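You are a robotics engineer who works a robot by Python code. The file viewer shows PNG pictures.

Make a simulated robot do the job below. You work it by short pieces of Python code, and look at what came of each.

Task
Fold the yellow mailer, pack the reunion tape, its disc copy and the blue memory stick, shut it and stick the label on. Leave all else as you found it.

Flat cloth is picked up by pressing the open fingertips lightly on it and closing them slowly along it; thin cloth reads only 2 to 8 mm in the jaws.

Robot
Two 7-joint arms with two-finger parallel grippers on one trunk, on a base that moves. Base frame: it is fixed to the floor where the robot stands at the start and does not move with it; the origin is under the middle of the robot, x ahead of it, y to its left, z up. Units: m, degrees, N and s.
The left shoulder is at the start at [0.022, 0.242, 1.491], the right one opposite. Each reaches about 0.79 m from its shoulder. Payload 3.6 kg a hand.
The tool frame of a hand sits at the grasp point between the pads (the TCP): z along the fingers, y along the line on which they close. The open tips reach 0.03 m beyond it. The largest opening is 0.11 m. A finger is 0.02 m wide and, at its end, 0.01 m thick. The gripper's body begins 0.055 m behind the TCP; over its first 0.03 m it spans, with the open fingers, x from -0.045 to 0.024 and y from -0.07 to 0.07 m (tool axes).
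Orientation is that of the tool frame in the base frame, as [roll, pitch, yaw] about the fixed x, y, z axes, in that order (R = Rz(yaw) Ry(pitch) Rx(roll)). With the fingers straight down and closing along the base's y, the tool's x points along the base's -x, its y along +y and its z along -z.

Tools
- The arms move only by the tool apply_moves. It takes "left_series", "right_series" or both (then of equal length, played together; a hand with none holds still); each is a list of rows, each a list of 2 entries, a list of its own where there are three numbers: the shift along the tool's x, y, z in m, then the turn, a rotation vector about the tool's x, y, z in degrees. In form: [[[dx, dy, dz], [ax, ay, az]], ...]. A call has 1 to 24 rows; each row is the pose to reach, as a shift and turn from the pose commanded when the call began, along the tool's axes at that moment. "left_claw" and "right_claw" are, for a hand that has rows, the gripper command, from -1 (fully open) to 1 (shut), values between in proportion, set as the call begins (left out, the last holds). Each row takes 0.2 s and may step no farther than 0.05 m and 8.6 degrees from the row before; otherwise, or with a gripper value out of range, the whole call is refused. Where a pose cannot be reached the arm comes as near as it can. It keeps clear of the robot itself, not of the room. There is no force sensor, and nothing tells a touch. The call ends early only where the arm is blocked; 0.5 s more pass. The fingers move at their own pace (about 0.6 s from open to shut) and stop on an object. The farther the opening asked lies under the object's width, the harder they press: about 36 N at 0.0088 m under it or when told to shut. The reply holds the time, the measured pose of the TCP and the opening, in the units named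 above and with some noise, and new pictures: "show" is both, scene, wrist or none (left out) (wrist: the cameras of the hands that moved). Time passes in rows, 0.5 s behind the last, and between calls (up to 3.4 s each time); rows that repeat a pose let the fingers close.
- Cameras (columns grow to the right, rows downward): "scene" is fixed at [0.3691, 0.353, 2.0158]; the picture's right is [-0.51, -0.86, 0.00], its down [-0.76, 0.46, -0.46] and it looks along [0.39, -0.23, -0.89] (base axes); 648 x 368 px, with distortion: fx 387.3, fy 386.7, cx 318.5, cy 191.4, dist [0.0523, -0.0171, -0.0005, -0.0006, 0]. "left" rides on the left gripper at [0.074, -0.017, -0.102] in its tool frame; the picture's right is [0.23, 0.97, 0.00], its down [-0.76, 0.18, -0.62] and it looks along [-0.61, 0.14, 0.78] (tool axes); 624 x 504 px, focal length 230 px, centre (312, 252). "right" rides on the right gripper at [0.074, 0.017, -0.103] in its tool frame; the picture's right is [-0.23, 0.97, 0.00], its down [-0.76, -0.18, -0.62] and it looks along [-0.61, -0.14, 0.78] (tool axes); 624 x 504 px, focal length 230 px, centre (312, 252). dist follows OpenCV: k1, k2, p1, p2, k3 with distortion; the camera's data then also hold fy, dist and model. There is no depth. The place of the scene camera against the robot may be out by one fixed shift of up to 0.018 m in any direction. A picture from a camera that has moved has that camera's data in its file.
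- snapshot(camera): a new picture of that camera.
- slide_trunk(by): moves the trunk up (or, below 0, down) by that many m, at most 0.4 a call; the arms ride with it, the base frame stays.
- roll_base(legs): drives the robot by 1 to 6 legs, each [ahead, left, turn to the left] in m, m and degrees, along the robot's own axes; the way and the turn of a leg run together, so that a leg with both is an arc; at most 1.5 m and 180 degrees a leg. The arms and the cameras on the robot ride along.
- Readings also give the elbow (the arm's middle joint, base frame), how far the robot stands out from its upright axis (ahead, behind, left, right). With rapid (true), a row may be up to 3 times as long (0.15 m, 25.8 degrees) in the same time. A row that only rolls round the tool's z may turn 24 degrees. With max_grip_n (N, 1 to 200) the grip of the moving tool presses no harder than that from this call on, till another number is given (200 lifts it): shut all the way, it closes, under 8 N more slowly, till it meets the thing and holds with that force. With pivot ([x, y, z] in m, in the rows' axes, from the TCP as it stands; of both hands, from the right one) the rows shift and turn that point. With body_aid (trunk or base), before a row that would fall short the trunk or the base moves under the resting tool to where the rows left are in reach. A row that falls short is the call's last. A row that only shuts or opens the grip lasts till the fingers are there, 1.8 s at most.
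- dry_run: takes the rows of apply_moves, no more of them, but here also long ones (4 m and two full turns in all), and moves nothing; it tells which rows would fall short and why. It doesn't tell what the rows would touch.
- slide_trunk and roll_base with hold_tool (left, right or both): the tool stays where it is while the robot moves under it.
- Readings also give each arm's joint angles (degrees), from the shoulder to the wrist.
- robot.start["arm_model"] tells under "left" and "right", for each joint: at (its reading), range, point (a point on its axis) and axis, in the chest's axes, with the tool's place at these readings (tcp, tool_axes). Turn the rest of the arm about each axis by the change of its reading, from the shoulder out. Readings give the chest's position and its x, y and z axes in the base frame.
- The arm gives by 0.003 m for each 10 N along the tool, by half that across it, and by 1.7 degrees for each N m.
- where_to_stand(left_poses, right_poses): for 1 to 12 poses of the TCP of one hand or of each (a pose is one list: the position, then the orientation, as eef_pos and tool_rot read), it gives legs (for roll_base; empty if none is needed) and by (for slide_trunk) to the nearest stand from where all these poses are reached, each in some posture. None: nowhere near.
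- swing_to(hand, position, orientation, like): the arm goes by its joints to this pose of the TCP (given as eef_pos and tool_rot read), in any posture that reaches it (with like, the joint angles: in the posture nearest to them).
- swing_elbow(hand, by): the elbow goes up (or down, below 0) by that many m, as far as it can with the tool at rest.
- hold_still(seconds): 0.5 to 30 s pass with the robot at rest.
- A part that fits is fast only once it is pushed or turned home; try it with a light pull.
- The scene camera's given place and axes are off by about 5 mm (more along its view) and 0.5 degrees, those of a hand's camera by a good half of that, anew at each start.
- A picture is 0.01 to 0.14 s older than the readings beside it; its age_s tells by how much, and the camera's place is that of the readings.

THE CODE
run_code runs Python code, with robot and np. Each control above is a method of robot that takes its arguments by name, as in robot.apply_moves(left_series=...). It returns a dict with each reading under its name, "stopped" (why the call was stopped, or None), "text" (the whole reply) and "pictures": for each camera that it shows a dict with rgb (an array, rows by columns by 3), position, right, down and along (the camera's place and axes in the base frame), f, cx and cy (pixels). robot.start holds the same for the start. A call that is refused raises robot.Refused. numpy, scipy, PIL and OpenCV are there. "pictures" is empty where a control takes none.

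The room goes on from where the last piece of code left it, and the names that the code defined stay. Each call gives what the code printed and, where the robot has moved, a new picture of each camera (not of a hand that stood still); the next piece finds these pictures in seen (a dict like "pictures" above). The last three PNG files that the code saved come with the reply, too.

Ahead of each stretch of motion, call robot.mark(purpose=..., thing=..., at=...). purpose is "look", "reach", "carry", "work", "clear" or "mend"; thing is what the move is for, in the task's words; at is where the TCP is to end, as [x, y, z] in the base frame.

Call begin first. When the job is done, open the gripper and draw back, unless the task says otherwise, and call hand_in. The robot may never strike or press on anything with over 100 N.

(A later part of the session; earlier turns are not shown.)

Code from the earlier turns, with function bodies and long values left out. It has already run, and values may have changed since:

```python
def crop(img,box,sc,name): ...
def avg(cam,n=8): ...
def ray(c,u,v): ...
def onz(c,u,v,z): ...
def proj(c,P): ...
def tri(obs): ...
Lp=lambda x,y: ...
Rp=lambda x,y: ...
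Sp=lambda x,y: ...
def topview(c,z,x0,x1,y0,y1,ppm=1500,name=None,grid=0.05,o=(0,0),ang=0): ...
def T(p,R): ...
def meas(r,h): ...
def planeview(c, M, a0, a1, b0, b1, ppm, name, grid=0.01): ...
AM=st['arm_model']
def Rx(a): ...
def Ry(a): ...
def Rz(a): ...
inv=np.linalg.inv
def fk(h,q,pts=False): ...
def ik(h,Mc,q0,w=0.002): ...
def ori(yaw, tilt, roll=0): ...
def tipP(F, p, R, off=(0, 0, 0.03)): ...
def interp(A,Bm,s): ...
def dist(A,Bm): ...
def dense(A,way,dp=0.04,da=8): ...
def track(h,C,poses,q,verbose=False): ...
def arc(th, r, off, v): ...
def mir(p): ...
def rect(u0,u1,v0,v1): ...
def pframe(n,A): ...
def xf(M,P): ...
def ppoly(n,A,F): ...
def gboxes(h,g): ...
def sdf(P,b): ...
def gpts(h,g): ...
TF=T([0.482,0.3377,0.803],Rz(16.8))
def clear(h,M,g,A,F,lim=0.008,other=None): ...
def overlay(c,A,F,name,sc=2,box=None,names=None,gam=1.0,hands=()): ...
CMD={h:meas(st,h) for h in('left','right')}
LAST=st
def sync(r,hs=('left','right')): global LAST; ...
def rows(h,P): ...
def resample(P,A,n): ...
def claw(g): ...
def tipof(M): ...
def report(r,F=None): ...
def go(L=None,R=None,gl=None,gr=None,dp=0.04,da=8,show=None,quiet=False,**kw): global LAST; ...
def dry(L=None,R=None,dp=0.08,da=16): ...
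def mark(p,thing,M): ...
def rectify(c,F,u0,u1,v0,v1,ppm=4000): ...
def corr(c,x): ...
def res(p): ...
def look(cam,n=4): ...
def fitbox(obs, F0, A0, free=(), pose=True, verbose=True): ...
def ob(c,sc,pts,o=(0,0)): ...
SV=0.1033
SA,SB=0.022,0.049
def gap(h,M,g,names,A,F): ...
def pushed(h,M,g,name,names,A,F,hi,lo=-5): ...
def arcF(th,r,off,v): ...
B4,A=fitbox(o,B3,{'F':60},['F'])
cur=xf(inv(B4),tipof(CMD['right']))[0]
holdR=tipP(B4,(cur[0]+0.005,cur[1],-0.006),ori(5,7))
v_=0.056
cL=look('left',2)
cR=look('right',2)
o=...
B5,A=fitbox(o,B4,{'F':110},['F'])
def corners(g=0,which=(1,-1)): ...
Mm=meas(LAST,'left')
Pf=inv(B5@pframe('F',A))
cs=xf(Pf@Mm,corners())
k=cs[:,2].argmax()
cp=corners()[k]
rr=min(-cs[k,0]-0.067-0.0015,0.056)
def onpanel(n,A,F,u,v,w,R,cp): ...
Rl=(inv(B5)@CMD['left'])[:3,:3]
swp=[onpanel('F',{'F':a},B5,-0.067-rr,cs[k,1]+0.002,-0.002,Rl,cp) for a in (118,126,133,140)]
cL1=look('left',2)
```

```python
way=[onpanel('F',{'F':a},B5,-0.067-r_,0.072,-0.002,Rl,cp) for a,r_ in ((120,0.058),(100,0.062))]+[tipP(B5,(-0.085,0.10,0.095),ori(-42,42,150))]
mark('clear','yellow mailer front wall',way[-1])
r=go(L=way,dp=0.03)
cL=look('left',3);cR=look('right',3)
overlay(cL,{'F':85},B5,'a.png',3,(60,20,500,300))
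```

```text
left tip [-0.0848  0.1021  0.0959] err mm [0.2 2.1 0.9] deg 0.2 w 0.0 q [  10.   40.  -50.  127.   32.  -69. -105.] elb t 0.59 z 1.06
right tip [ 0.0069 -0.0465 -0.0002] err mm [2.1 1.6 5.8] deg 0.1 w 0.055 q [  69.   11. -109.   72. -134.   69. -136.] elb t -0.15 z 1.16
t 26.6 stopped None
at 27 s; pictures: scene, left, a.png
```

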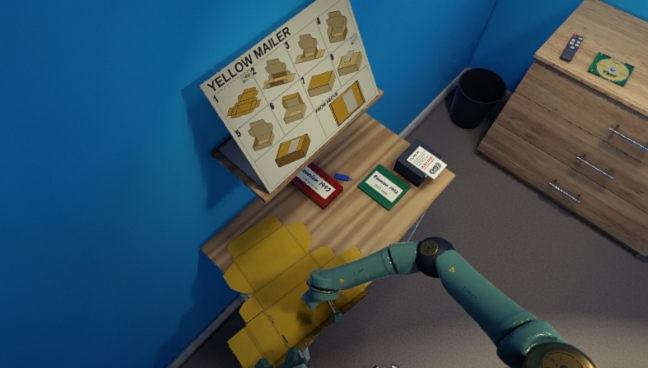

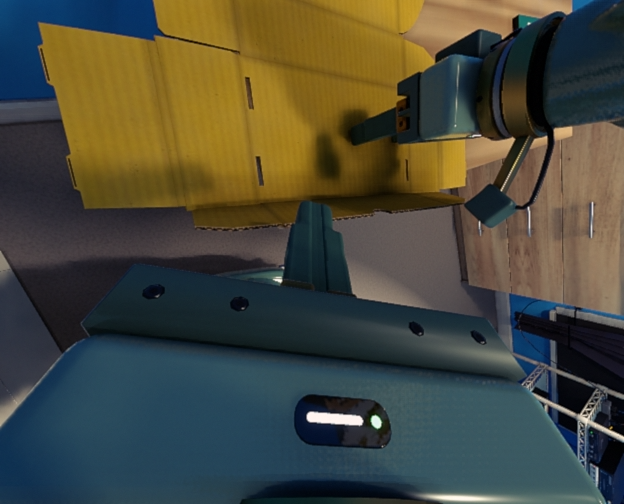

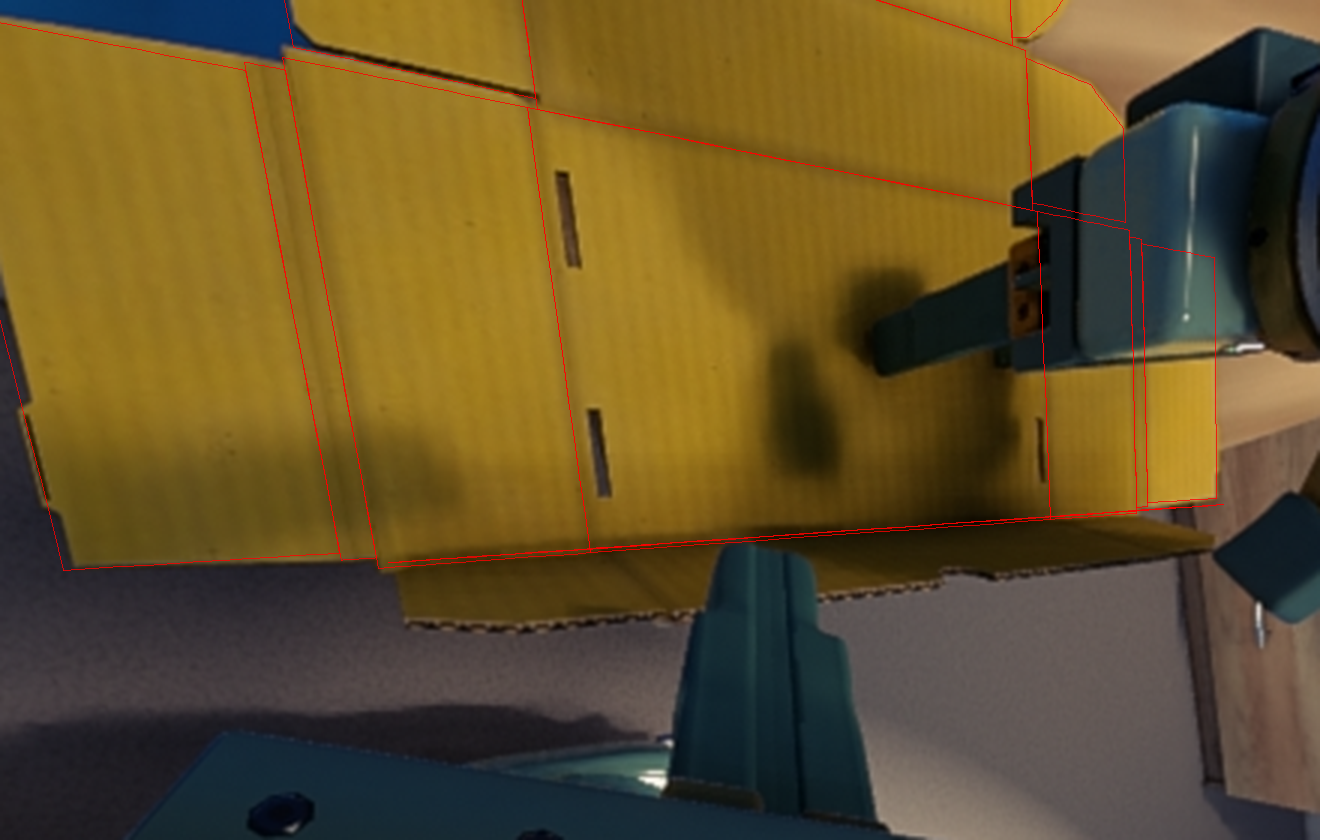

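```python
o=ob(cL,3,[(562,172,'base',SB,SV),(574,267,'base',SA,SV),(593,409,'base',-SA,SV),(605,496,'base',-SB,SV),(1039,419,'base',-SA,-SV),(1044,481,'base',-SB,-SV),(941,586,'F',-.130,.010),(996,578,'F',-.130,-.010),(406,622,'eFL',-.111,.170),(1214,540,'eFR',-.111,-.170)],(60,20))
B5,A=fitbox(o,B5,{'F':60},['F']);BOX=B5
overlay(cL,A,B5,'a.png',3,(20,0,500,300));overlay(cR,A,B5,'b.png',2)
```

```text
shift [ 0.0006 -0.0013 -0.0019] {'F': 65.8} res [ 0.1  0.8  0.3 -0.   0.5  0.6  0.4 -0.4 -0.2 -0.  -1.  -0.5  1.4  0.3 -2.1  1.2 -0.5 -1.   0.2 -1.3]
at 27 s; pictures: a.png, b.png
```

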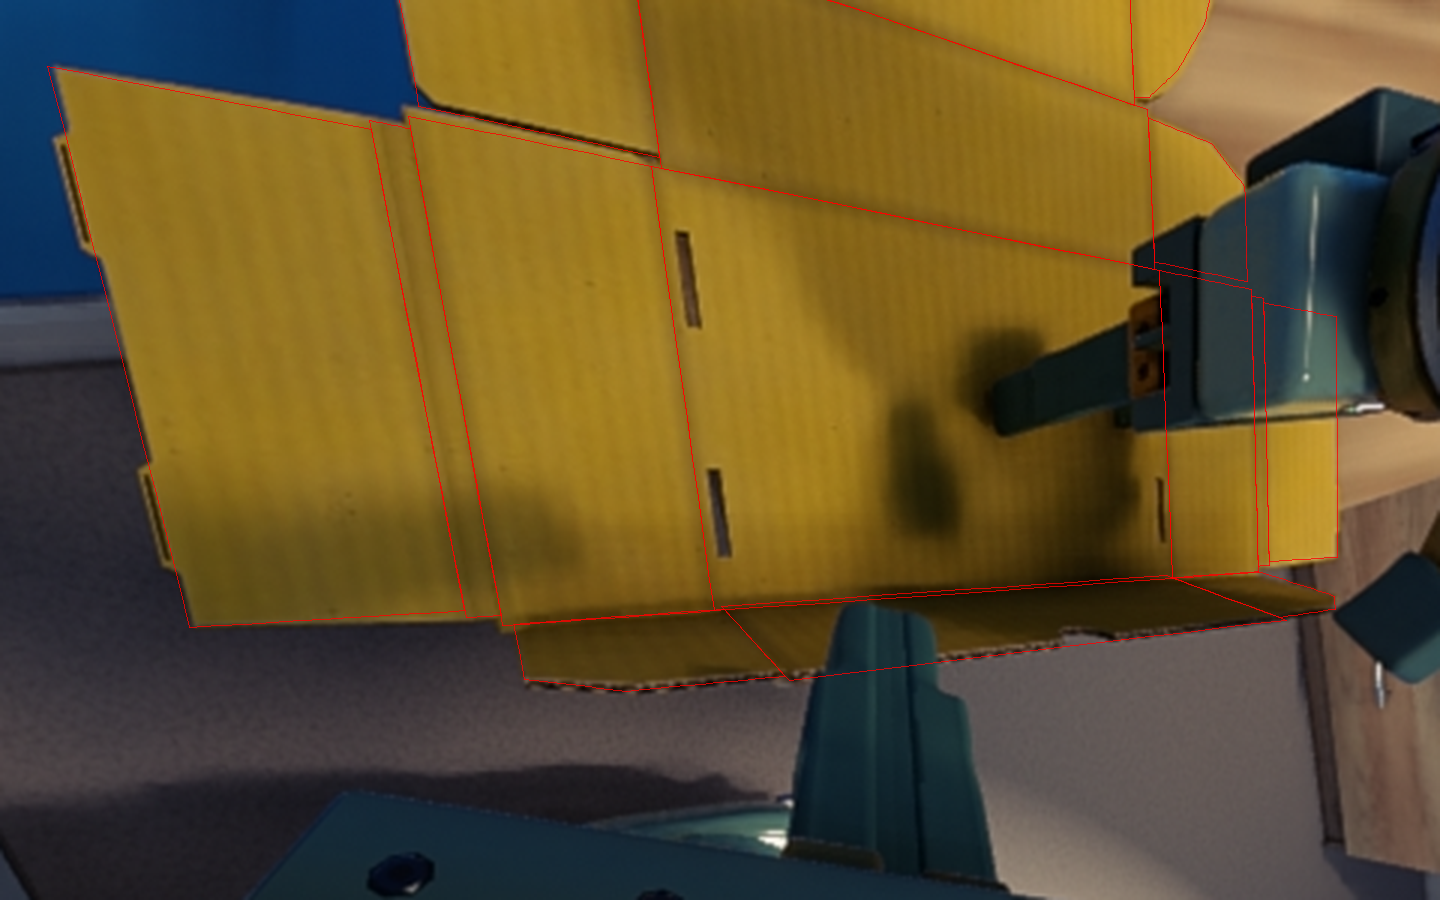

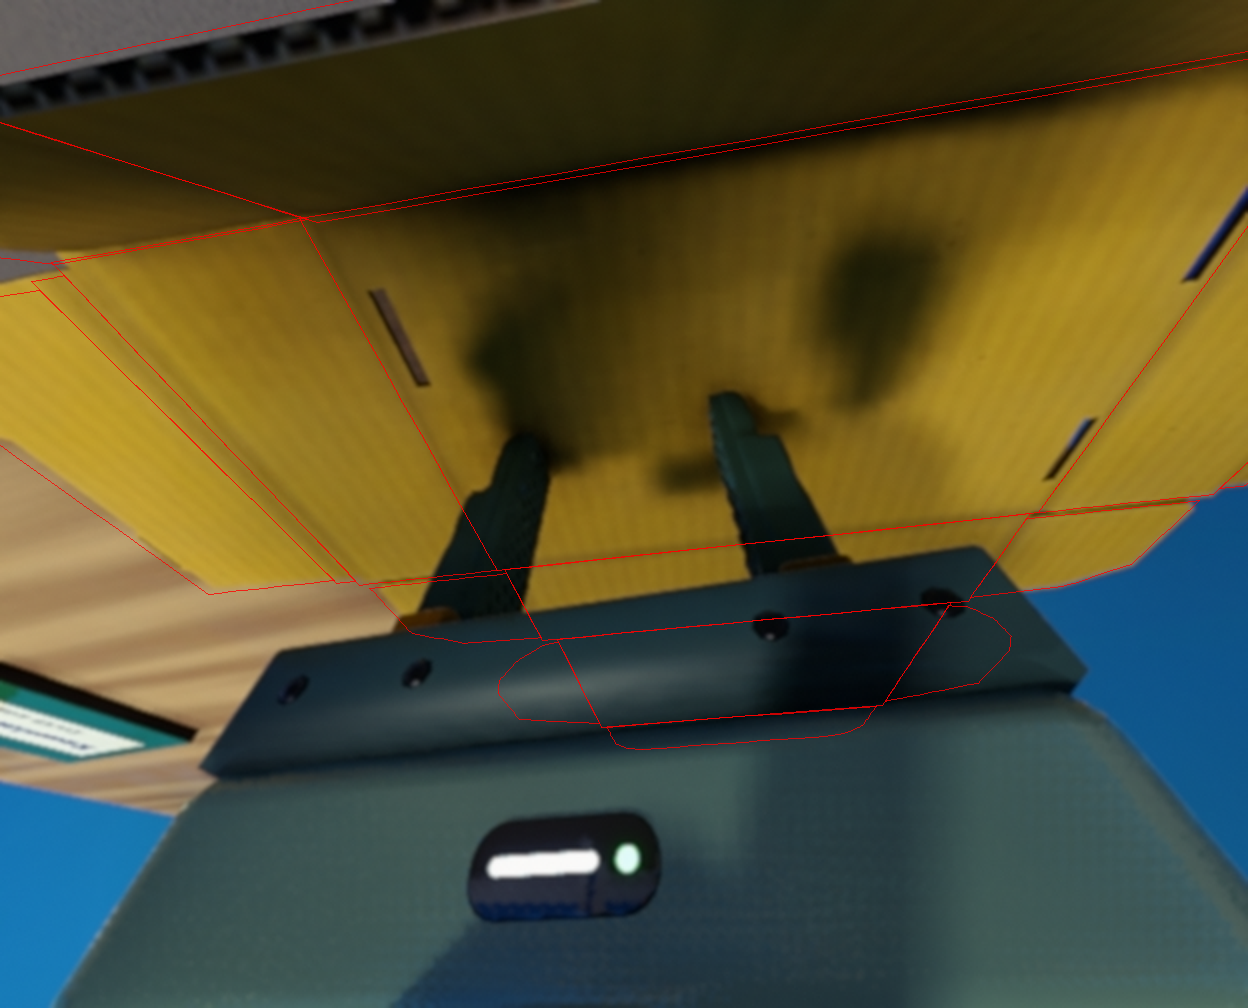

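```python
TH=0.002
def touch(n,A,F,u,v,R,cp,g=0,which=(1,-1),off=0.0):
    # tool pose (orientation R in frame F) with corner cp over flat point (u,v) of panel n, leading corner on its outer face
    Pf=pframe(n,A);M=T(xf(Pf,[u,v,0])[0]-R@cp,R);lead=xf(inv(Pf)@M,corners(g,which))[:,2].max()
    M[:3,3]+=Pf[:3,2]*(-TH-off-lead);return F@M
Rl=ori(-38,40,150);v_=0.072
appL=[tipP(B5,(-0.125,0.09,0.085),Rl),touch('F',{'F':66},B5,-0.119,v_,Rl,cp,off=0.012)]
an=(70,88,106,122,136,148)
swp=[touch('F',{'F':a},B5,-0.119,v_,Rl,cp) for a in an]
for M in appL: print(clear('left',M,0,{'F':66},B5))
for M,a in zip(swp,an): print(a,xf(inv(B5),tipof(M)),clear('left',M,0,{'F':a},B5,other=('right',meas(LAST,'right'),0.056)),clear('right',meas(LAST,'right'),0.056,{'F':a},B5))
swp2=[touch('F',{'F':a},B5,-0.119,v_,Rl,cp) for a in (151,165,176,177)]
wayR=[tipP(B5,(0.012,-0.05,0.022),ori(3,10)),tipP(B5,(0.0,-0.052,0.04),ori(2,22)),tipP(B5,(-0.02,-0.052,0.03),ori(0,34)),tipP(B5,(-0.024,-0.052,0.006),ori(0,40))]
for M,M2,a in zip(swp2,wayR,(151,165,176,177)): print(a,xf(inv(B5),tipof(M)),clear('left',M,0,{'F':a},B5,other=('right',M2,0.056)),clear('right',M2,0.056,{'F':a},B5))
dry(L=appL+swp[::2]+swp2[-1:]);dry(R=wayR)
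```

```text
[]
[]
70 [[-0.0943  0.0635  0.0443]] ['F/tip- -1'] ['base/tip- -1', 'table/tip+ -0']
88 [[-0.0784  0.0635  0.0476]] ['F/tip- -1'] ['base/tip- -1', 'table/tip+ -0']
106 [[-0.0622  0.0635  0.0457]] ['F/tip- -1'] ['base/tip- -1', 'table/tip+ -0']
122 [[-0.0489  0.0635  0.04  ]] ['F/tip- -1'] ['base/tip- -1', 'table/tip+ -0']
136 [[-0.039   0.0635  0.0321]] ['F/tip- -1'] ['base/tip- -1', 'F/fin+ 7', 'table/tip+ -0']
148 [[-0.0325  0.0635  0.0241]] ['F/tip- -1', 'HAND body/body2 35'] ['base/tip- -1', 'F/fin+ 1', 'table/tip+ -0']
151 [[-0.0315  0.0635  0.0226]] ['F/tip- -1'] []
165 [[-0.0275  0.0635  0.0152]] ['base/tip- 7', 'F/tip- -1', 'table/tip- 8', 'HAND body/body 18'] []
176 [[-0.0248  0.0635  0.0087]] ['base/tip- 1', 'F/tip- -1', 'table/tip- 1', 'HAND body/body 14'] []
177 [[-0.0246  0.0635  0.008 ]] ['base/tip- 0', 'F/tip- -1', 'table/tip- 1', 'HAND body/body 14'] ['base/tip+ -0', 'F/tip+ -0', 'table/tip+ 1']
6 rows: every row is in reach
4 rows: right hand would fall short: row 3, 4 (row 3: joint 3, 5 at its end (1 is at the shoulder); short by 0.005 m and 2.0 degrees; another posture of the arm reaches the last pose; with body_aid the robot looks for a place from which the rows are in reach)
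at 27 s; pictures: scene
```

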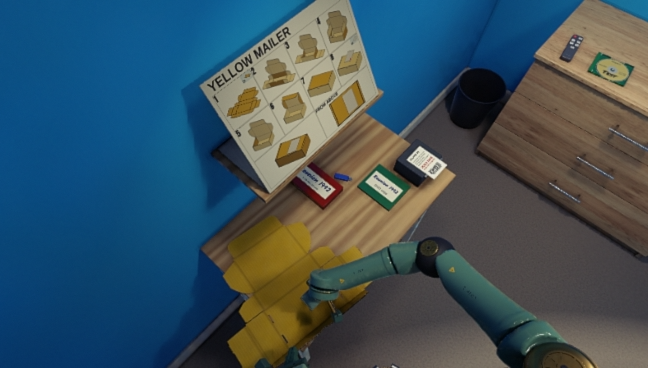

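```python
def chest(r=None):
    r=r or LAST;return T(r['chest position'],np.array(r['chest axes']).T)
C=chest();print(xf(inv(B5)@C,[[0.02,0.24,0],[0.02,-0.24,0],[0,0,0]]))
print((C@fk('right',LAST['right_joint angles']))[:3,3],LAST['right_eef_pos'])
for yaw,tl,roll in [(0,30,0),(0,40,0),(15,40,15),(30,42,30),(30,42,0),(45,45,45),(0,55,0),(20,50,20)]:
    W=tipP(B5,(-0.03,-0.052,0.006),ori(yaw,tl,roll))
    Q,w=track('right',C,dense(CMD['right'],[W],0.02,6),LAST['right_joint angles']);print(yaw,tl,roll,round(w,4),Q[-1].round(),xf(inv(B5)@C,fk('right',Q[-1],True)[1][3]))
    dry(R=[W],dp=0.03,da=8)
```

```text
[[-0.3944  0.2708  0.4988]
 [-0.4288 -0.2079  0.4986]
 [-0.4315  0.0329  0.4999]]
[0.5968 0.2175 0.8341] [0.5982, 0.2187, 0.8338]
0 30 0 0.004 [  86.    0. -145.   95. -162.   60.  -65.] [[-0.1229 -0.2166  0.4345]]
3 rows: every row is in reach
0 40 0 0.0308 [  85.   -3. -145.   93. -162.   67.  -66.] [[-0.1244 -0.197   0.4286]]
5 rows: right hand would fall short: row 4, 5 (row 4: joint 3, 5 at its end (1 is at the shoulder); short by 0.005 m and 3.0 degrees; another posture of the arm reaches the last pose; with body_aid the robot looks for a place from which the rows are in reach)
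15 40 15 0.0421 [  87.    2. -145.   94. -162.   53.  -61.] [[-0.1224 -0.2257  0.4384]]
5 rows: right hand would fall short: row 4, 5 (row 4: joint 5 at its end (1 is at the shoulder); short by 0.009 m and 6.0 degrees; another posture of the arm reaches the last pose; with body_aid the robot looks for a place from which the rows are in reach)
30 42 30 0.0305 [  12.   24.  -43.   95. -162.   47. -162.] [[-0.3719 -0.3247  0.2131]]
5 rows: right hand would fall short: row 4, 5 (row 4: joint 5 at its end (1 is at the shoulder); short by 0.01 m and 7.0 degrees; another posture of the arm reaches the last pose; with body_aid the robot looks for a place from which the rows are in reach)
30 42 0 0.0317 [  27.   32.  -64.   95. -162.   43. -170.] [[-0.3169 -0.3623  0.2493]]
6 rows: right hand would fall short: row 4, 5, 6 (row 4: joint 5 at its end (1 is at the shoulder); short by 0.005 m and 4.0 degrees; another posture of the arm reaches the last pose; with body_aid the robot looks for a place from which the rows are in reach)
45 45 45 0.0019 [  23.   32.  -60.   95. -162.   40. -138.] [[-0.3349 -0.3608  0.2411]]
6 rows: every row is in reach
0 55 0 0.0708 [  83.   -9. -145.   88. -162.   77.  -68.] [[-0.1296 -0.1682  0.4178]]
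7 rows: right hand would fall short: row 4, 5, 6, 7 (row 4: joint 3, 5 at its end (1 is at the shoulder); short by 0.004 m and 4.0 degrees; another posture of the arm reaches the last pose; with body_aid the robot looks for a place from which the rows are in reach)
20 50 20 0.0739 [  87.    2. -145.   92. -162.   51.  -59.] [[-0.1225 -0.2254  0.4377]]
6 rows: right hand would fall short: row 4, 5, 6 (row 4: joint 5 at its end (1 is at the shoulder); short by 0.01 m and 8.0 degrees; another posture of the arm reaches the last pose; with body_aid the robot looks for a place from which the rows are in reach)
at 27 s; pictures: scene
```

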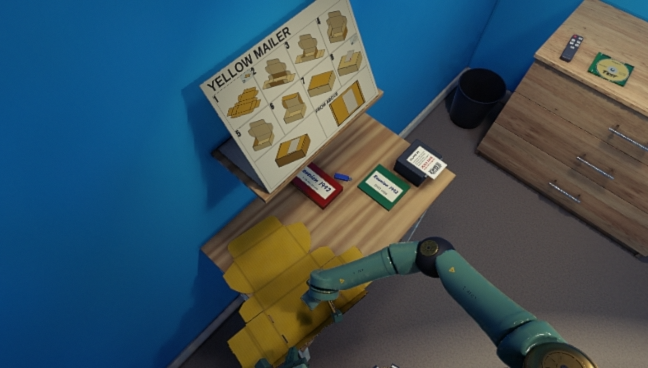

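```python
def rotv(a,t):
    a=np.asarray(a,float);K=np.array([[0,-a[2],a[1]],[a[2],0,-a[0]],[-a[1],a[0],0]]);return np.eye(3)+np.sin(t)*K+(1-np.cos(t))*K@K
def pk1(a,p,q):
    p=p-a*(a@p);q=q-a*(a@q);return np.arctan2(a@np.cross(p,q),p@q)
def pk2(a1,a2,p,q):
    c=a1@a2;al=(c*(a2@p)-a1@q)/(c*c-1);be=(c*(a1@q)-a2@p)/(c*c-1);x=np.cross(a1,a2);g2=(p@p-al*al-be*be-2*al*be*c)/(x@x)
    if g2<0: return []
    return [(pk1(a1,z,q),pk1(a2,p,z)) for z in (al*a1+be*a2+s*np.sqrt(g2)*x for s in(1,-1))]
def sph(a1,a2,a3,R):
    out=[]
    for t1,t2 in pk2(a1,a2,a3,R@a3):
        R3=(rotv(a1,t1)@rotv(a2,t2)).T@R;p=np.cross(a3,[0.3,0.5,0.8]);out.append((t1,t2,pk1(a3,p,R3@p)))
    return out
def aik(h,Mc,step=10):
    m=AM[h];ax=[np.array(a)/np.linalg.norm(a) for a in m['axis']];pt=np.array(m['point']);at=np.array(m['at']);rg=np.array(m['range'])
    S=pt[1];W=pt[5];E0=T(m['tcp'],np.array(m['tool_axes']).T);D=Mc@inv(E0);Wt=xf(D,W)[0];d=np.linalg.norm(Wt-S)
    q4=np.linspace(2,144,143);Ws=np.array([pt[3]+rotv(ax[3],np.radians(q-at[3]))@(W-pt[3]) for q in q4]);ds=np.linalg.norm(Ws-S,axis=1);k=ds.argmax()
    if d>ds.max() or d<ds[-1]: return [],d
    q=np.interp(-d,-ds[k:],q4[k:]);R4=rotv(ax[3],np.radians(q-at[3]));w=pt[3]+R4@(W-pt[3])-S;w/=np.linalg.norm(w);e=(Wt-S)/d
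    x=np.cross(w,e);R0_=rotv(x/np.linalg.norm(x),np.arctan2(np.linalg.norm(x),w@e));sol=[]
    for ps in np.arange(0,360,step):
        Rs=rotv(e,np.radians(ps))@R0_
        for s in sph(ax[0],ax[1],ax[2],Rs):
            for wv in sph(ax[4],ax[5],ax[6],(Rs@R4).T@D[:3,:3]):
                Q=(np.degrees(np.r_[s,np.radians(q-at[3]),wv])+at+180)%360-180
                mg=np.minimum(Q-rg[:,0],rg[:,1]-Q).min()
                if mg>0: sol.append((Q,mg,S+Rs@(pt[3]-S)))
    return sol,d
def posture(h,W,C,F=None):
    sol,d=aik(h,inv(C)@W);s='d %.2f'%d
    for b in(1,-1):
        ss=[x for x in sol if np.sign(x[0][5])==b]
        if ss:
            z=[xf(C,x[2])[0][2] for x in ss];best=max(ss,key=lambda x:x[1]);s+=' | %s elb z %.2f-%.2f best mg %.0f %s'%('+' if b>0 else '-',min(z),max(z),best[1],best[0].round().astype(int).tolist())
    return s
Clow=C@T([0.02,0,-0.12],Ry(2))
for nm,CC in(('now',C),('low',Clow)):
  for yaw,tl,roll in [(0,15,0),(0,30,0),(0,42,0),(15,42,15),(30,42,30),(0,55,0),(45,45,45),(60,45,60)]:
    print(nm,yaw,tl,roll,posture('right',tipP(B5,(-0.03,-0.052,0.006),ori(yaw,tl,roll)),CC))
```

```text
now 0 15 0 d 0.47 | + elb z 1.00-1.25 best mg 20 [78, 12, -125, 89, -144, 62, -102] | - elb z 1.00-1.25 best mg 43 [51, 20, -87, 89, 61, -87, 97]
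now 0 30 0 d 0.45 | + elb z 0.99-1.06 best mg 14 [18, 12, -52, 95, 150, 89, -156] | - elb z 0.99-1.23 best mg 45 [46, 22, -89, 95, 38, -85, 107]
now 0 42 0 d 0.44 | + elb z 0.99-1.13 best mg 25 [12, 14, -54, 96, 139, 76, -144] | - elb z 0.99-1.20 best mg 46 [41, 23, -92, 96, 19, -85, 114]
now 15 42 15 d 0.43 | + elb z 0.99-1.17 best mg 9 [6, 14, -42, 99, 155, 63, -151] | - elb z 0.99-1.21 best mg 45 [50, 28, -102, 99, 16, -68, 121]
now 30 42 30 d 0.44 | + elb z 1.16-1.20 best mg 5 [78, 17, -141, 99, 159, 53, -45] | - elb z 0.99-1.20 best mg 45 [51, 32, -102, 99, 14, -50, 117]
now 0 55 0 d 0.46 | + elb z 0.99-1.16 best mg 40 [14, 18, -64, 93, 124, 69, -122] | - elb z 0.99-1.15 best mg 45 [36, 22, -94, 93, -1, -84, 123]
now 45 45 45 d 0.45 | + elb z 1.01-1.21 best mg 13 [74, 26, -134, 95, 151, 34, -35] | - elb z 0.99-1.19 best mg 49 [43, 37, -89, 95, 22, -31, 95]
now 60 45 60 d 0.47 | + elb z 0.99-1.21 best mg 33 [46, 37, -88, 90, -131, 23, -133] | - elb z 0.99-1.21 best mg 54 [46, 37, -88, 90, 61, -23, 59]
low 0 15 0 d 0.40 | + elb z 0.89-1.27 best mg 24 [93, 19, -118, 108, -140, 76, -105] | - elb z 0.89-1.27 best mg 36 [77, 24, -99, 108, 82, -94, 115]
low 0 30 0 d 0.37 | + elb z 0.87-1.25 best mg 13 [37, 21, -64, 116, 151, 118, -156] | - elb z 0.87-1.25 best mg 28 [72, 25, -102, 116, 62, -100, 127]
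low 0 42 0 d 0.35 | + elb z 0.87-1.04 best mg 23 [32, 23, -68, 119, 140, 109, -149] | - elb z 0.87-1.20 best mg 25 [68, 25, -105, 119, 46, -106, 135]
low 15 42 15 d 0.34 | + elb z 0.87-1.02 best mg 14 [16, 20, -47, 122, 150, 93, -158] | - elb z 0.87-1.18 best mg 22 [70, 32, -107, 122, 37, -87, 130]
low 30 42 30 d 0.34 | + elb z 0.87-0.89 best mg 8 [-3, -13, -13, 122, 156, 93, 154] | - elb z 0.87-1.20 best mg 22 [73, 38, -109, 122, 31, -67, 125]
low 0 55 0 d 0.36 | + elb z 0.87-1.16 best mg 26 [62, 24, -110, 118, 137, 112, -112] | - elb z 0.87-1.10 best mg 26 [62, 24, -110, 118, 30, -112, 141]
low 45 45 45 d 0.35 | + elb z 1.18-1.18 best mg 2 [99, 28, -142, 119, 162, 42, -37] | - elb z 0.87-1.18 best mg 25 [75, 43, -111, 119, 26, -44, 120]
low 60 45 60 d 0.38 | + elb z 0.90-1.19 best mg 23 [55, 47, -83, 114, -141, 41, -123] | - elb z 0.87-1.16 best mg 30 [78, 44, -111, 114, 45, -27, 100]
at 27 s; pictures: none, as the robot has not moved
```

```python
v_=0.080
appL=[tipP(B5,(-0.125,0.095,0.085),Rl),touch('F',{'F':66},B5,-0.119,v_,Rl,cp,off=0.012)]
swp=[touch('F',{'F':a},B5,-0.119,v_,Rl,cp) for a in (70,88,106,122,135,145)]
an=(147,160,172,176,176)
swp2=[touch('F',{'F':a},B5,-0.119,v_,Rl,cp) for a in an]
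wayR=[tipP(B5,(0.013,-0.052,0.022),ori(3,9)),tipP(B5,(0.004,-0.058,0.04),ori(2,14)),tipP(B5,(-0.025,-0.060,0.034),ori(0,20)),tipP(B5,(-0.033,-0.060,0.015),ori(0,22)),tipP(B5,(-0.033,-0.060,0.001),ori(0,22))]
for M,M2,a in zip(swp2,wayR,an): print(a,clear('left',M,0,{'F':a},B5,other=('right',M2,0.056)),clear('right',M2,0.056,{'F':a},B5))
dry(R=wayR)
mark('work','yellow mailer front wall',swp2[-1])
r=go(L=appL+swp,dp=0.035)
r=go(L=swp2,R=wayR,dp=0.035)
cL=look('left',3)
overlay(cL,{'F':177},B5,'a.png',2)
```

```text
147 ['F/tip- -2'] []
160 ['F/tip- -1'] []
172 ['base/tip- 3', 'F/tip- -0', 'table/tip- 4', 'HAND body/body 30'] []
176 ['base/tip- 0', 'F/tip- -0', 'table/tip- 1', 'HAND body/body 30'] []
176 ['base/tip- 0', 'F/tip- -0', 'table/tip- 1', 'HAND body/body 30'] ['base/tip+ -1', 'F/tip+ -4', 'eFR/tip- 8', 'table/tip+ -1']
5 rows: every row is in reach
left tip [-0.0366  0.0731  0.0267] err mm [-2.8  1.7  0.9] deg 0.2 w 0.0 q [  16.   29.  -54.  106.   27.  -61. -107.] elb t 0.53 z 1.03
right tip [ 0.0067 -0.045  -0.0001] err mm [2.5 1.8 5.9] deg 0.5 w 0.0551 q [  69.   11. -108.   72. -134.   68. -135.] elb t -0.15 z 1.16
t 28.8 stopped None
STOPPED t: 30.6
left_eef_pos: [0.5408, 0.342, 0.8506]
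left_tool_rot: [156.4, -35.3, 5.4]
left_width: 0.0
left_joint angles: [16.9, 28.9, -54.3, 104.2, 25.4, -58.0, -108.3]
left_elbow: [0.2443, 0.6278, 1.0274]
right_eef_pos: [0.5665, 0.2031, 0.8648]
right_tool_rot: [179.2, 24.8, -173.5]
right_width: 0.0558
right_joint angles: [72.9, 19.3, -115.6, 97.7, -165.4, 73.7, -102.2]
right_elbow: [0.4705, -0.0572, 1.1822]
left joints allow a turn about the tool's z of: [160.0, -110.0]
right joints allow a turn about the tool's z of: [270.0, -100.0]
trunk travel left (down, up): [-0.418, 0.345]
robot x, y, heading: [0.1373, 0.2523, 2.3]
stands out: [0.453, 0.306, 0.446, 0.389]
chest position: [0.1587, 0.2494, 1.3026]
chest axes: [[0.9972, 0.039, -0.0634], [-0.039, 0.9992, 0.0001], [0.0633, 0.0024, 0.998]]
stopped in row 5 (right hand): the arm was blocked; the commanded pose is now the measured one
left tip [-0.025   0.0711  0.0239] err mm [-0.2 -0.4 15.2] deg 1.7 w 0.0 q [  17.   29.  -54.  104.   25.  -58. -108.] elb t 0.53 z 1.03
right tip [-0.018  -0.0571  0.0333] err mm [15.   2.9 32.3] deg 2.9 w 0.0558 q [  73.   19. -116.   98. -165.   74. -102.] elb t -0.19 z 1.18
t 30.6 stopped stopped in row 5 (right hand): the arm was blocked; the commanded pose is now the measured one
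Traceback (most recent call last):
  File "code32", line 12, in <module>
    r=go(L=swp2,R=wayR,dp=0.035)
  File "code10", line 120, in go
    print('STOPPED',r['text']);report(r);raise RuntimeError('stopped')
                                         ^^^^^^^^^^^^^^^^^^^^^^^^^^^^^
RuntimeError: stopped
at 31 s; pictures: scene, right, left
```

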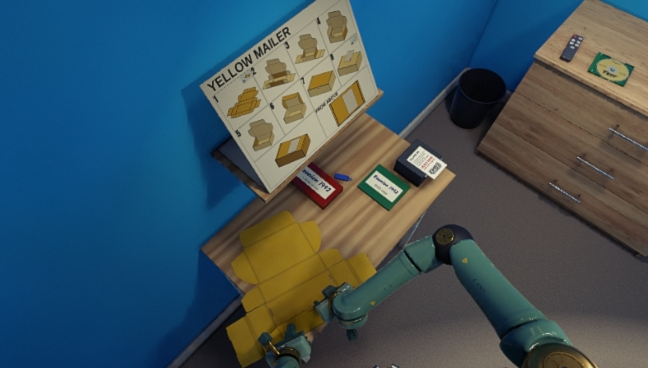

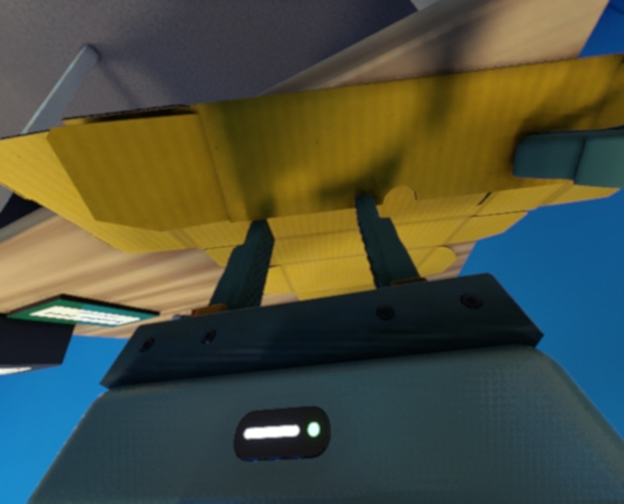

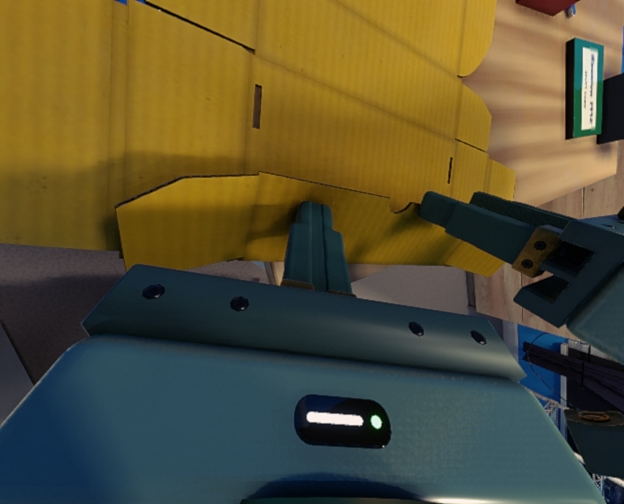

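```python
sync(LAST)
cL=look('left',3);cR=look('right',3);cS=look('scene',3)
crop(cL['rgb'],(60,0,560,300),3,'a.png');crop(cR['rgb'],(0,20,624,320),2.4,'b.png');crop(cS['rgb'],(190,170,420,368),5,'c.png')
```

```text
at 31 s; pictures: a.png, b.png, c.png
```

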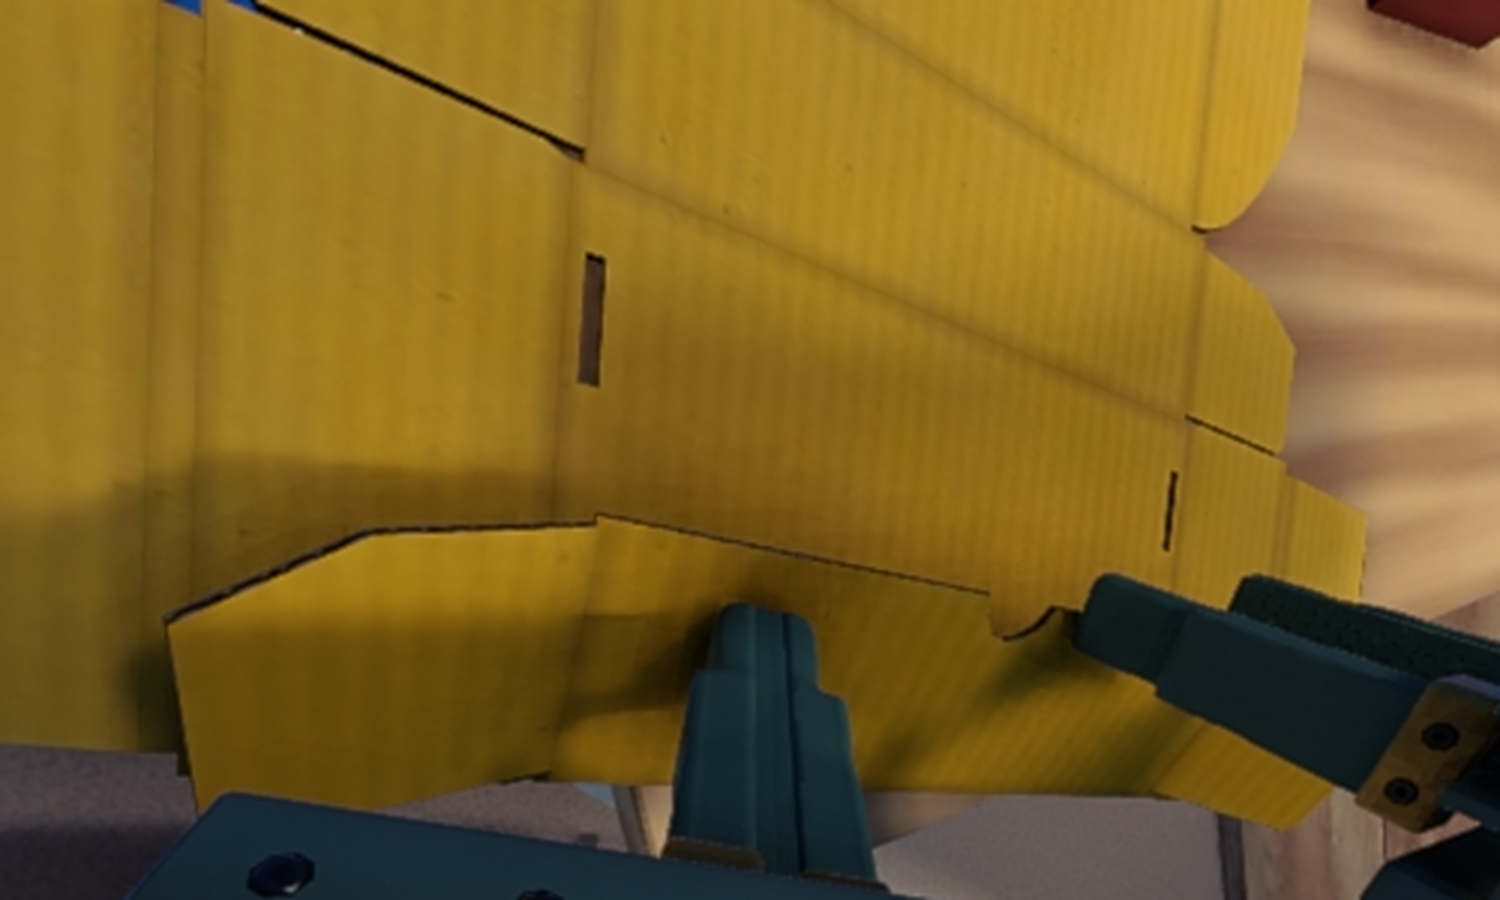

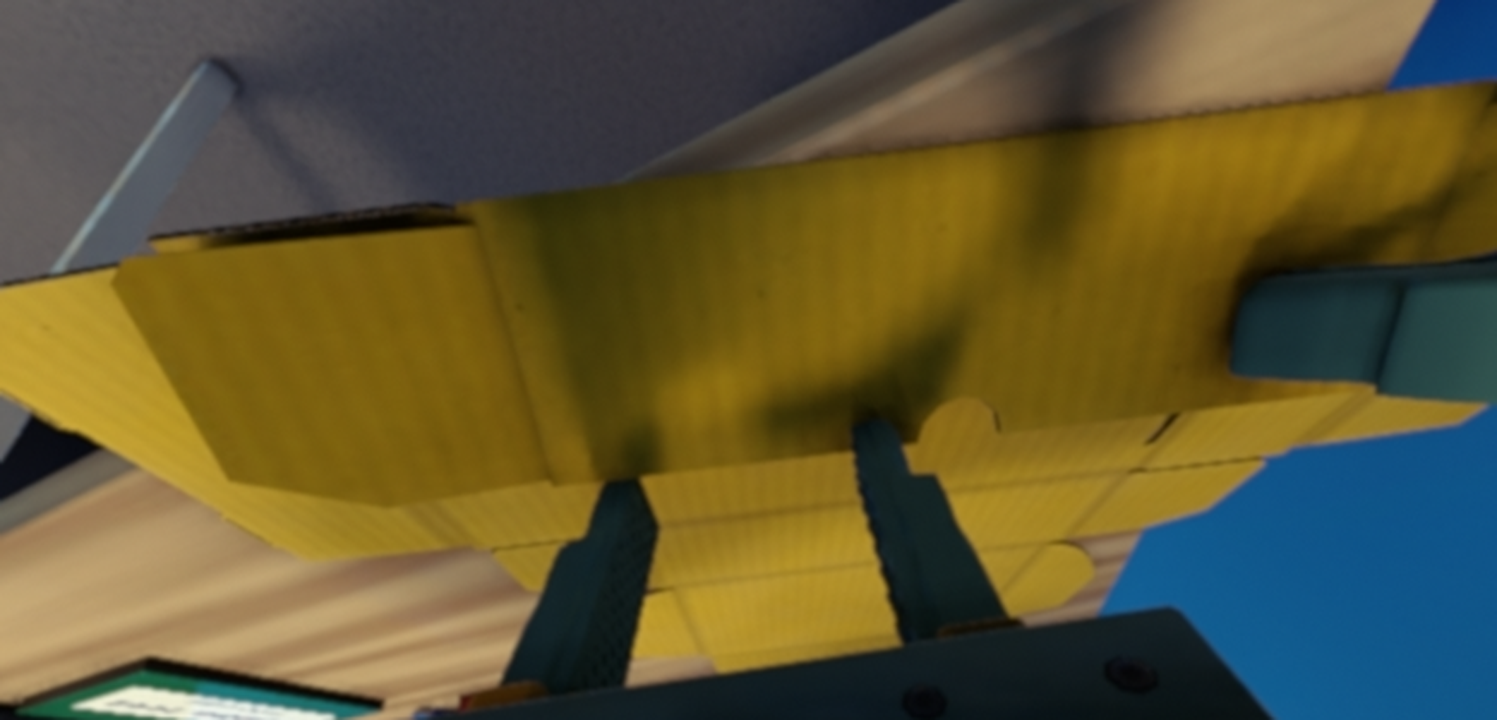

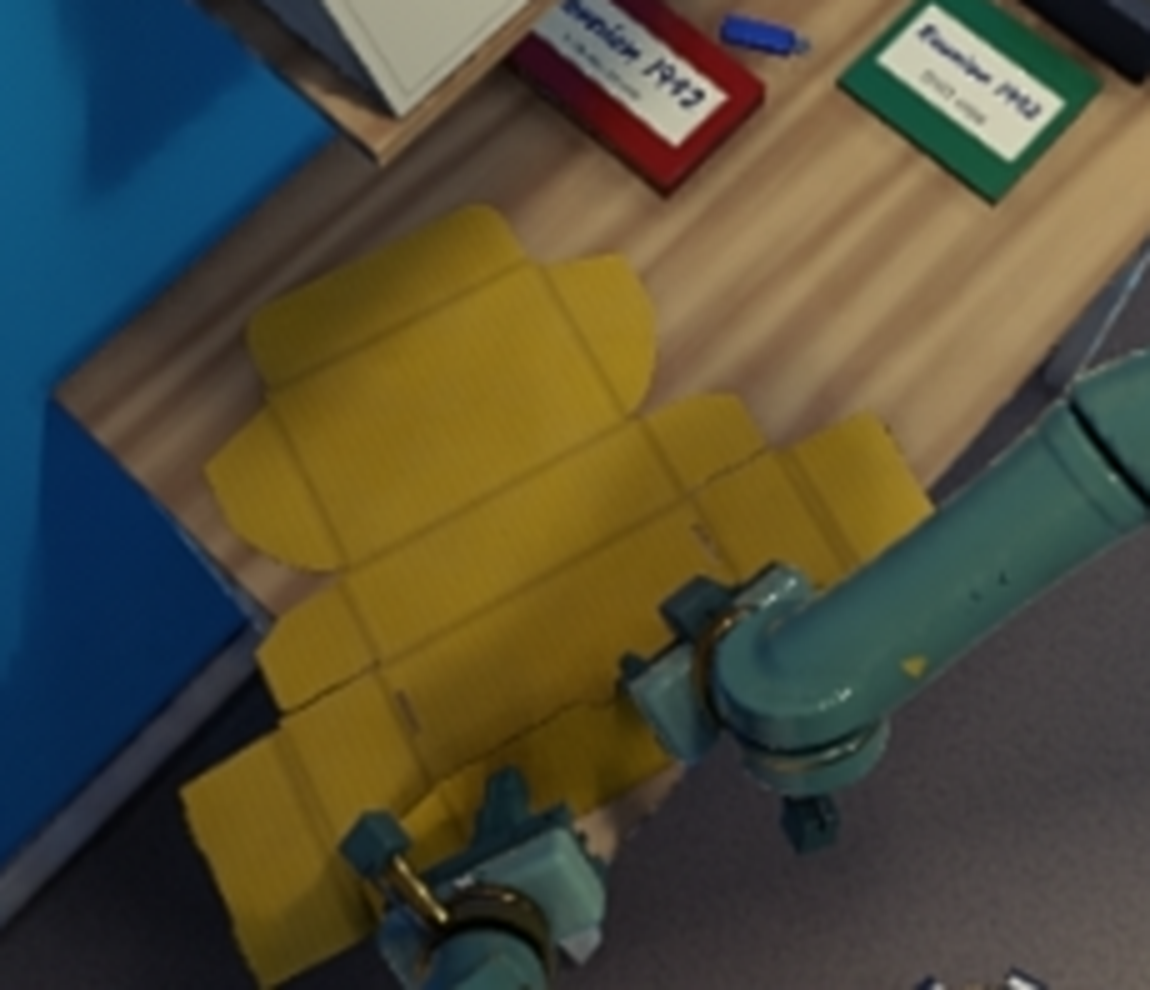

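```python
o=ob(cL,3,[(596,255,'base',SB,SV),(588,384,'base',SA,SV),(1174,473,'base',SB,-SV),(1167,550,'base',SA,-SV),(989,594,'F',-.130,.010),(1055,607,'F',-.130,-.010),(597,515,'F',-.130,.107),(167,622,'eFL',-.111,.170),(365,531,'eFL',-.125,.148),(1194,230,'K',.13,-.1),(584,160,'base',.068,.108)],(60,0))+ob(cR,2.4,[(917,442,'F',-.130,-.010),(1001,432,'F',-.130,.010),(551,485,'F',-.130,-.107),(228,480,'eFR',-.111,-.170),(388,506,'eFR',-.125,-.148),(1178,414,'base',SA,SV),(1149,442,'base',SB,SV)],(0,20))+ob(cS,5,[(203,469,'wL',.235,.152),(621,254,'wR',.235,-.152),(182,796,'iL',.062,.241),(876,412,'iR',.062,-.241)],(190,170))
B6,A=fitbox(o,B5,{'F':150},['F','eFL','eFR']);BOX=B6
print('yaw',np.degrees(np.arctan2(B6[1,0],B6[0,0])),'table corners',xf(inv(B6)@TF,[[0,0,0],[0.3,0,0],[0,-0.3,0]]))
for h in('left','right'): print(h,xf(inv(B6),tipof(meas(LAST,h))))
overlay(cL,A,B6,'a.png',3,(60,0,560,300))
```

```text
shift [-0.0003 -0.0052 -8.4416] {'F': 146.9, 'eFL': -25.2, 'eFR': -16.7} res [-0.3  1.  -0.1 -0.3 -0.1 -0.7 -0.4 -0.8 -0.4 -2.3 -3.3 -2.7 -0.7 -2.9  0.2  2.7 -5.8 -0.4 -0.4  0.5 -1.8 -0.2 -2.9  1.1 -6.9  1.4 -0.7  1.6  1.5 -2.4 -7.7
  1.   4.9 -6.6 -1.7  2.1  1.6 -2.4  1.4 -1.4  0.4 -4.  -0.4 -2.2]
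yaw -2.0861779834112477 table corners [[-0.1116  0.0752 -0.0013]
 [ 0.1723  0.1723 -0.0013]
 [-0.0145 -0.2086 -0.0013]]
left [[-0.0357  0.0718  0.0239]]
right [[-0.0099 -0.0539  0.0333]]
at 31 s; pictures: a.png
```

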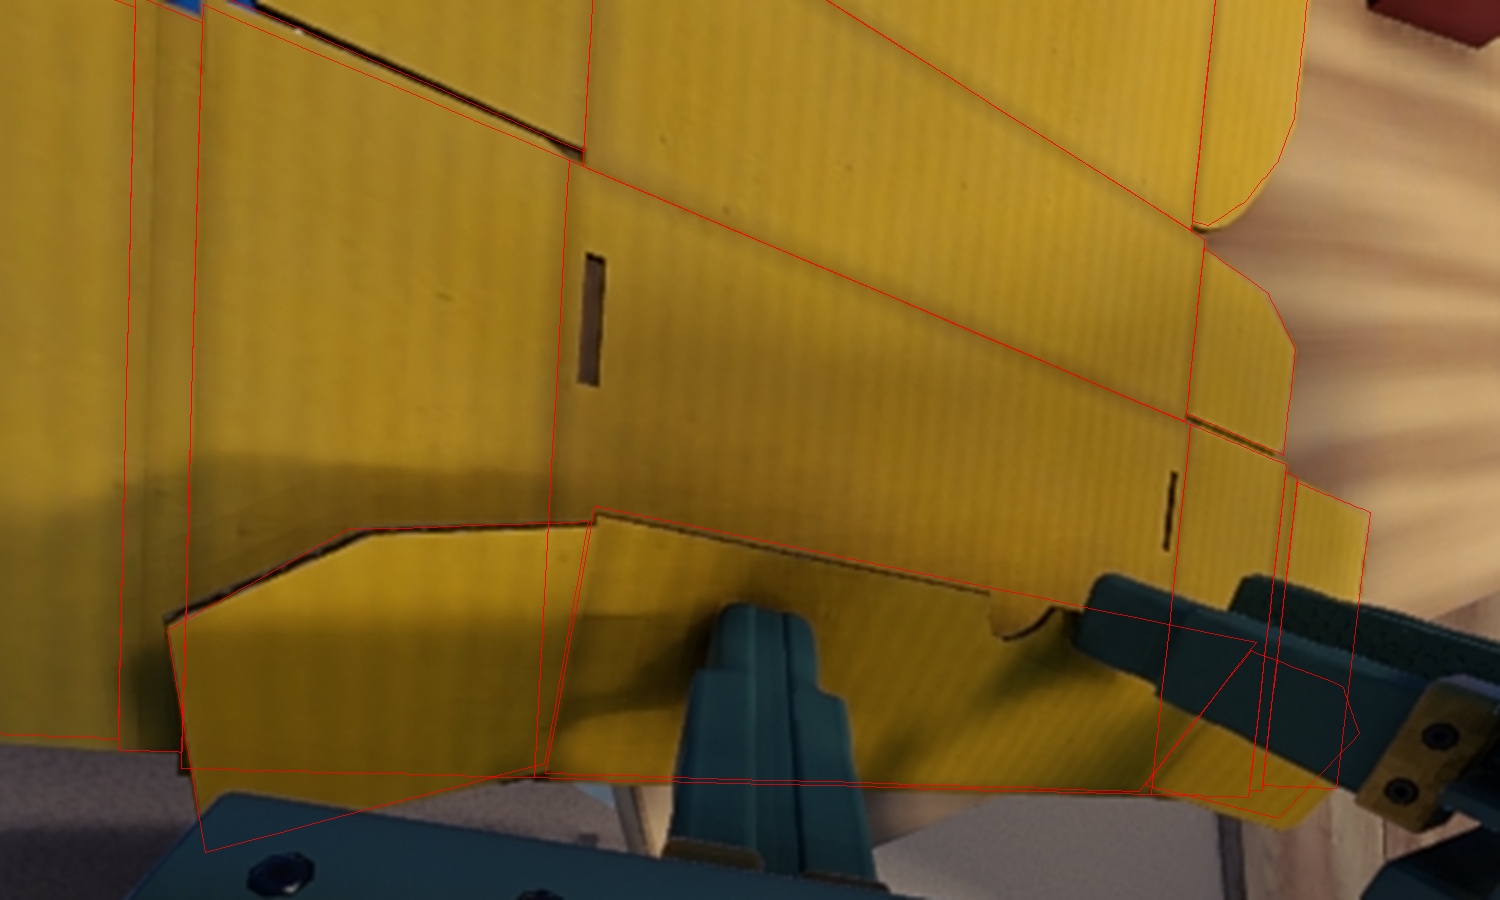

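```python
wayR=[tipP(B6,(0.008,-0.052,0.042),ori(6,17)),tipP(B6,(0.02,-0.048,0.028),ori(3,10)),tipP(B6,(0.02,-0.046,0.004),ori(1,7))]
for M in wayR: print(clear('right',M,0.056,A,B6,other=('left',CMD['left'],0)))
mark('mend','yellow mailer',wayR[-1])
r=go(R=wayR,dp=0.03)
```

```text
['HAND body/body 33']
[]
['base/tip- 3', 'table/tip+ 4']
STOPPED t: 32.1
left_eef_pos: [0.5422, 0.3418, 0.8468]
left_tool_rot: [156.5, -35.0, 5.6]
left_width: 0.0
left_joint angles: [16.8, 28.7, -54.4, 103.7, 25.5, -57.8, -108.4]
left_elbow: [0.2483, 0.6236, 1.026]
right_eef_pos: [0.6123, 0.2137, 0.8676]
right_tool_rot: [178.7, 8.0, -179.4]
right_width: 0.0549
right_joint angles: [73.9, 13.4, -108.3, 76.3, -132.8, 71.3, -125.0]
right_elbow: [0.4779, -0.0249, 1.1886]
right joints allow a turn about the tool's z of: [310.0, -60.0]
trunk travel left (down, up): [-0.417, 0.346]
robot x, y, heading: [0.1376, 0.2524, 2.4]
stands out: [0.511, 0.306, 0.445, 0.36]
chest position: [0.1591, 0.2495, 1.3022]
chest axes: [[0.9972, 0.0394, -0.0637], [-0.0395, 0.9992, -0.0002], [0.0637, 0.0027, 0.998]]
stopped in row 4 (right hand): the arm was blocked; the commanded pose is now the measured one
left tip [-0.0343  0.0718  0.02  ] err mm [ 1.3 -0.1 -3.9] deg 0.4 w 0.0 q [  17.   29.  -54.  104.   26.  -58. -108.] elb t 0.53 z 1.03
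right tip [ 0.0273 -0.0431  0.0336] err mm [ 7.3  2.9 29.6] deg 2.5 w 0.0549 q [  74.   13. -108.   76. -133.   71. -125.] elb t -0.16 z 1.19
t 32.1 stopped stopped in row 4 (right hand): the arm was blocked; the commanded pose is now the measured one
Traceback (most recent call last):
  File "code35", line 5, in <module>
    r=go(R=wayR,dp=0.03)
  File "code10", line 120, in go
    print('STOPPED',r['text']);report(r);raise RuntimeError('stopped')
                                         ^^^^^^^^^^^^^^^^^^^^^^^^^^^^^
RuntimeError: stopped
at 32 s; pictures: scene, right
```

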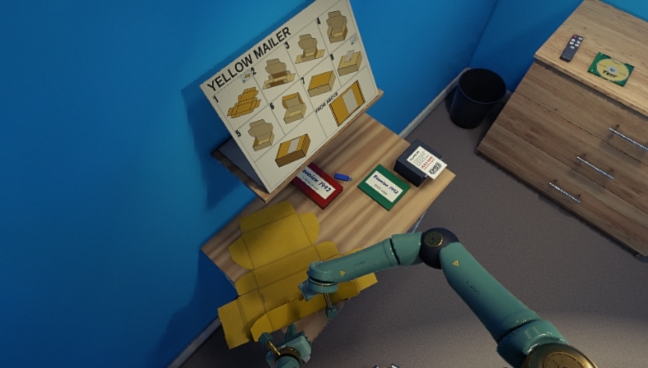

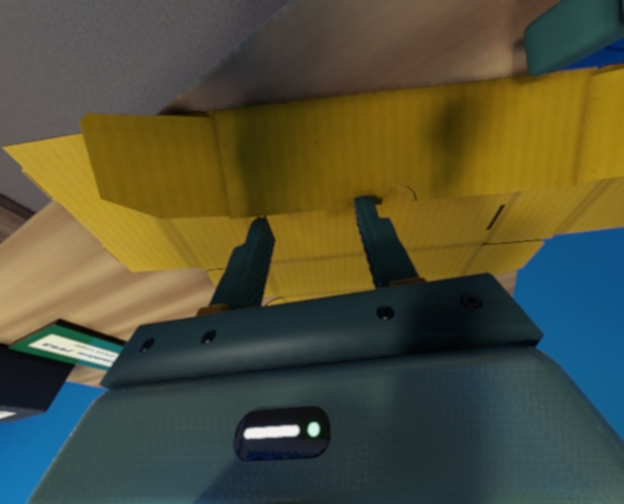

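```python
sync(LAST)
cL=look('left',3);cR=look('right',3);cS=look('scene',3)
crop(cL['rgb'],(60,0,560,300),3,'a.png');crop(cR['rgb'],(0,20,624,320),2.4,'b.png');crop(cS['rgb'],(190,170,420,368),5,'c.png')
```

```text
at 32 s; pictures: a.png, b.png, c.png
```

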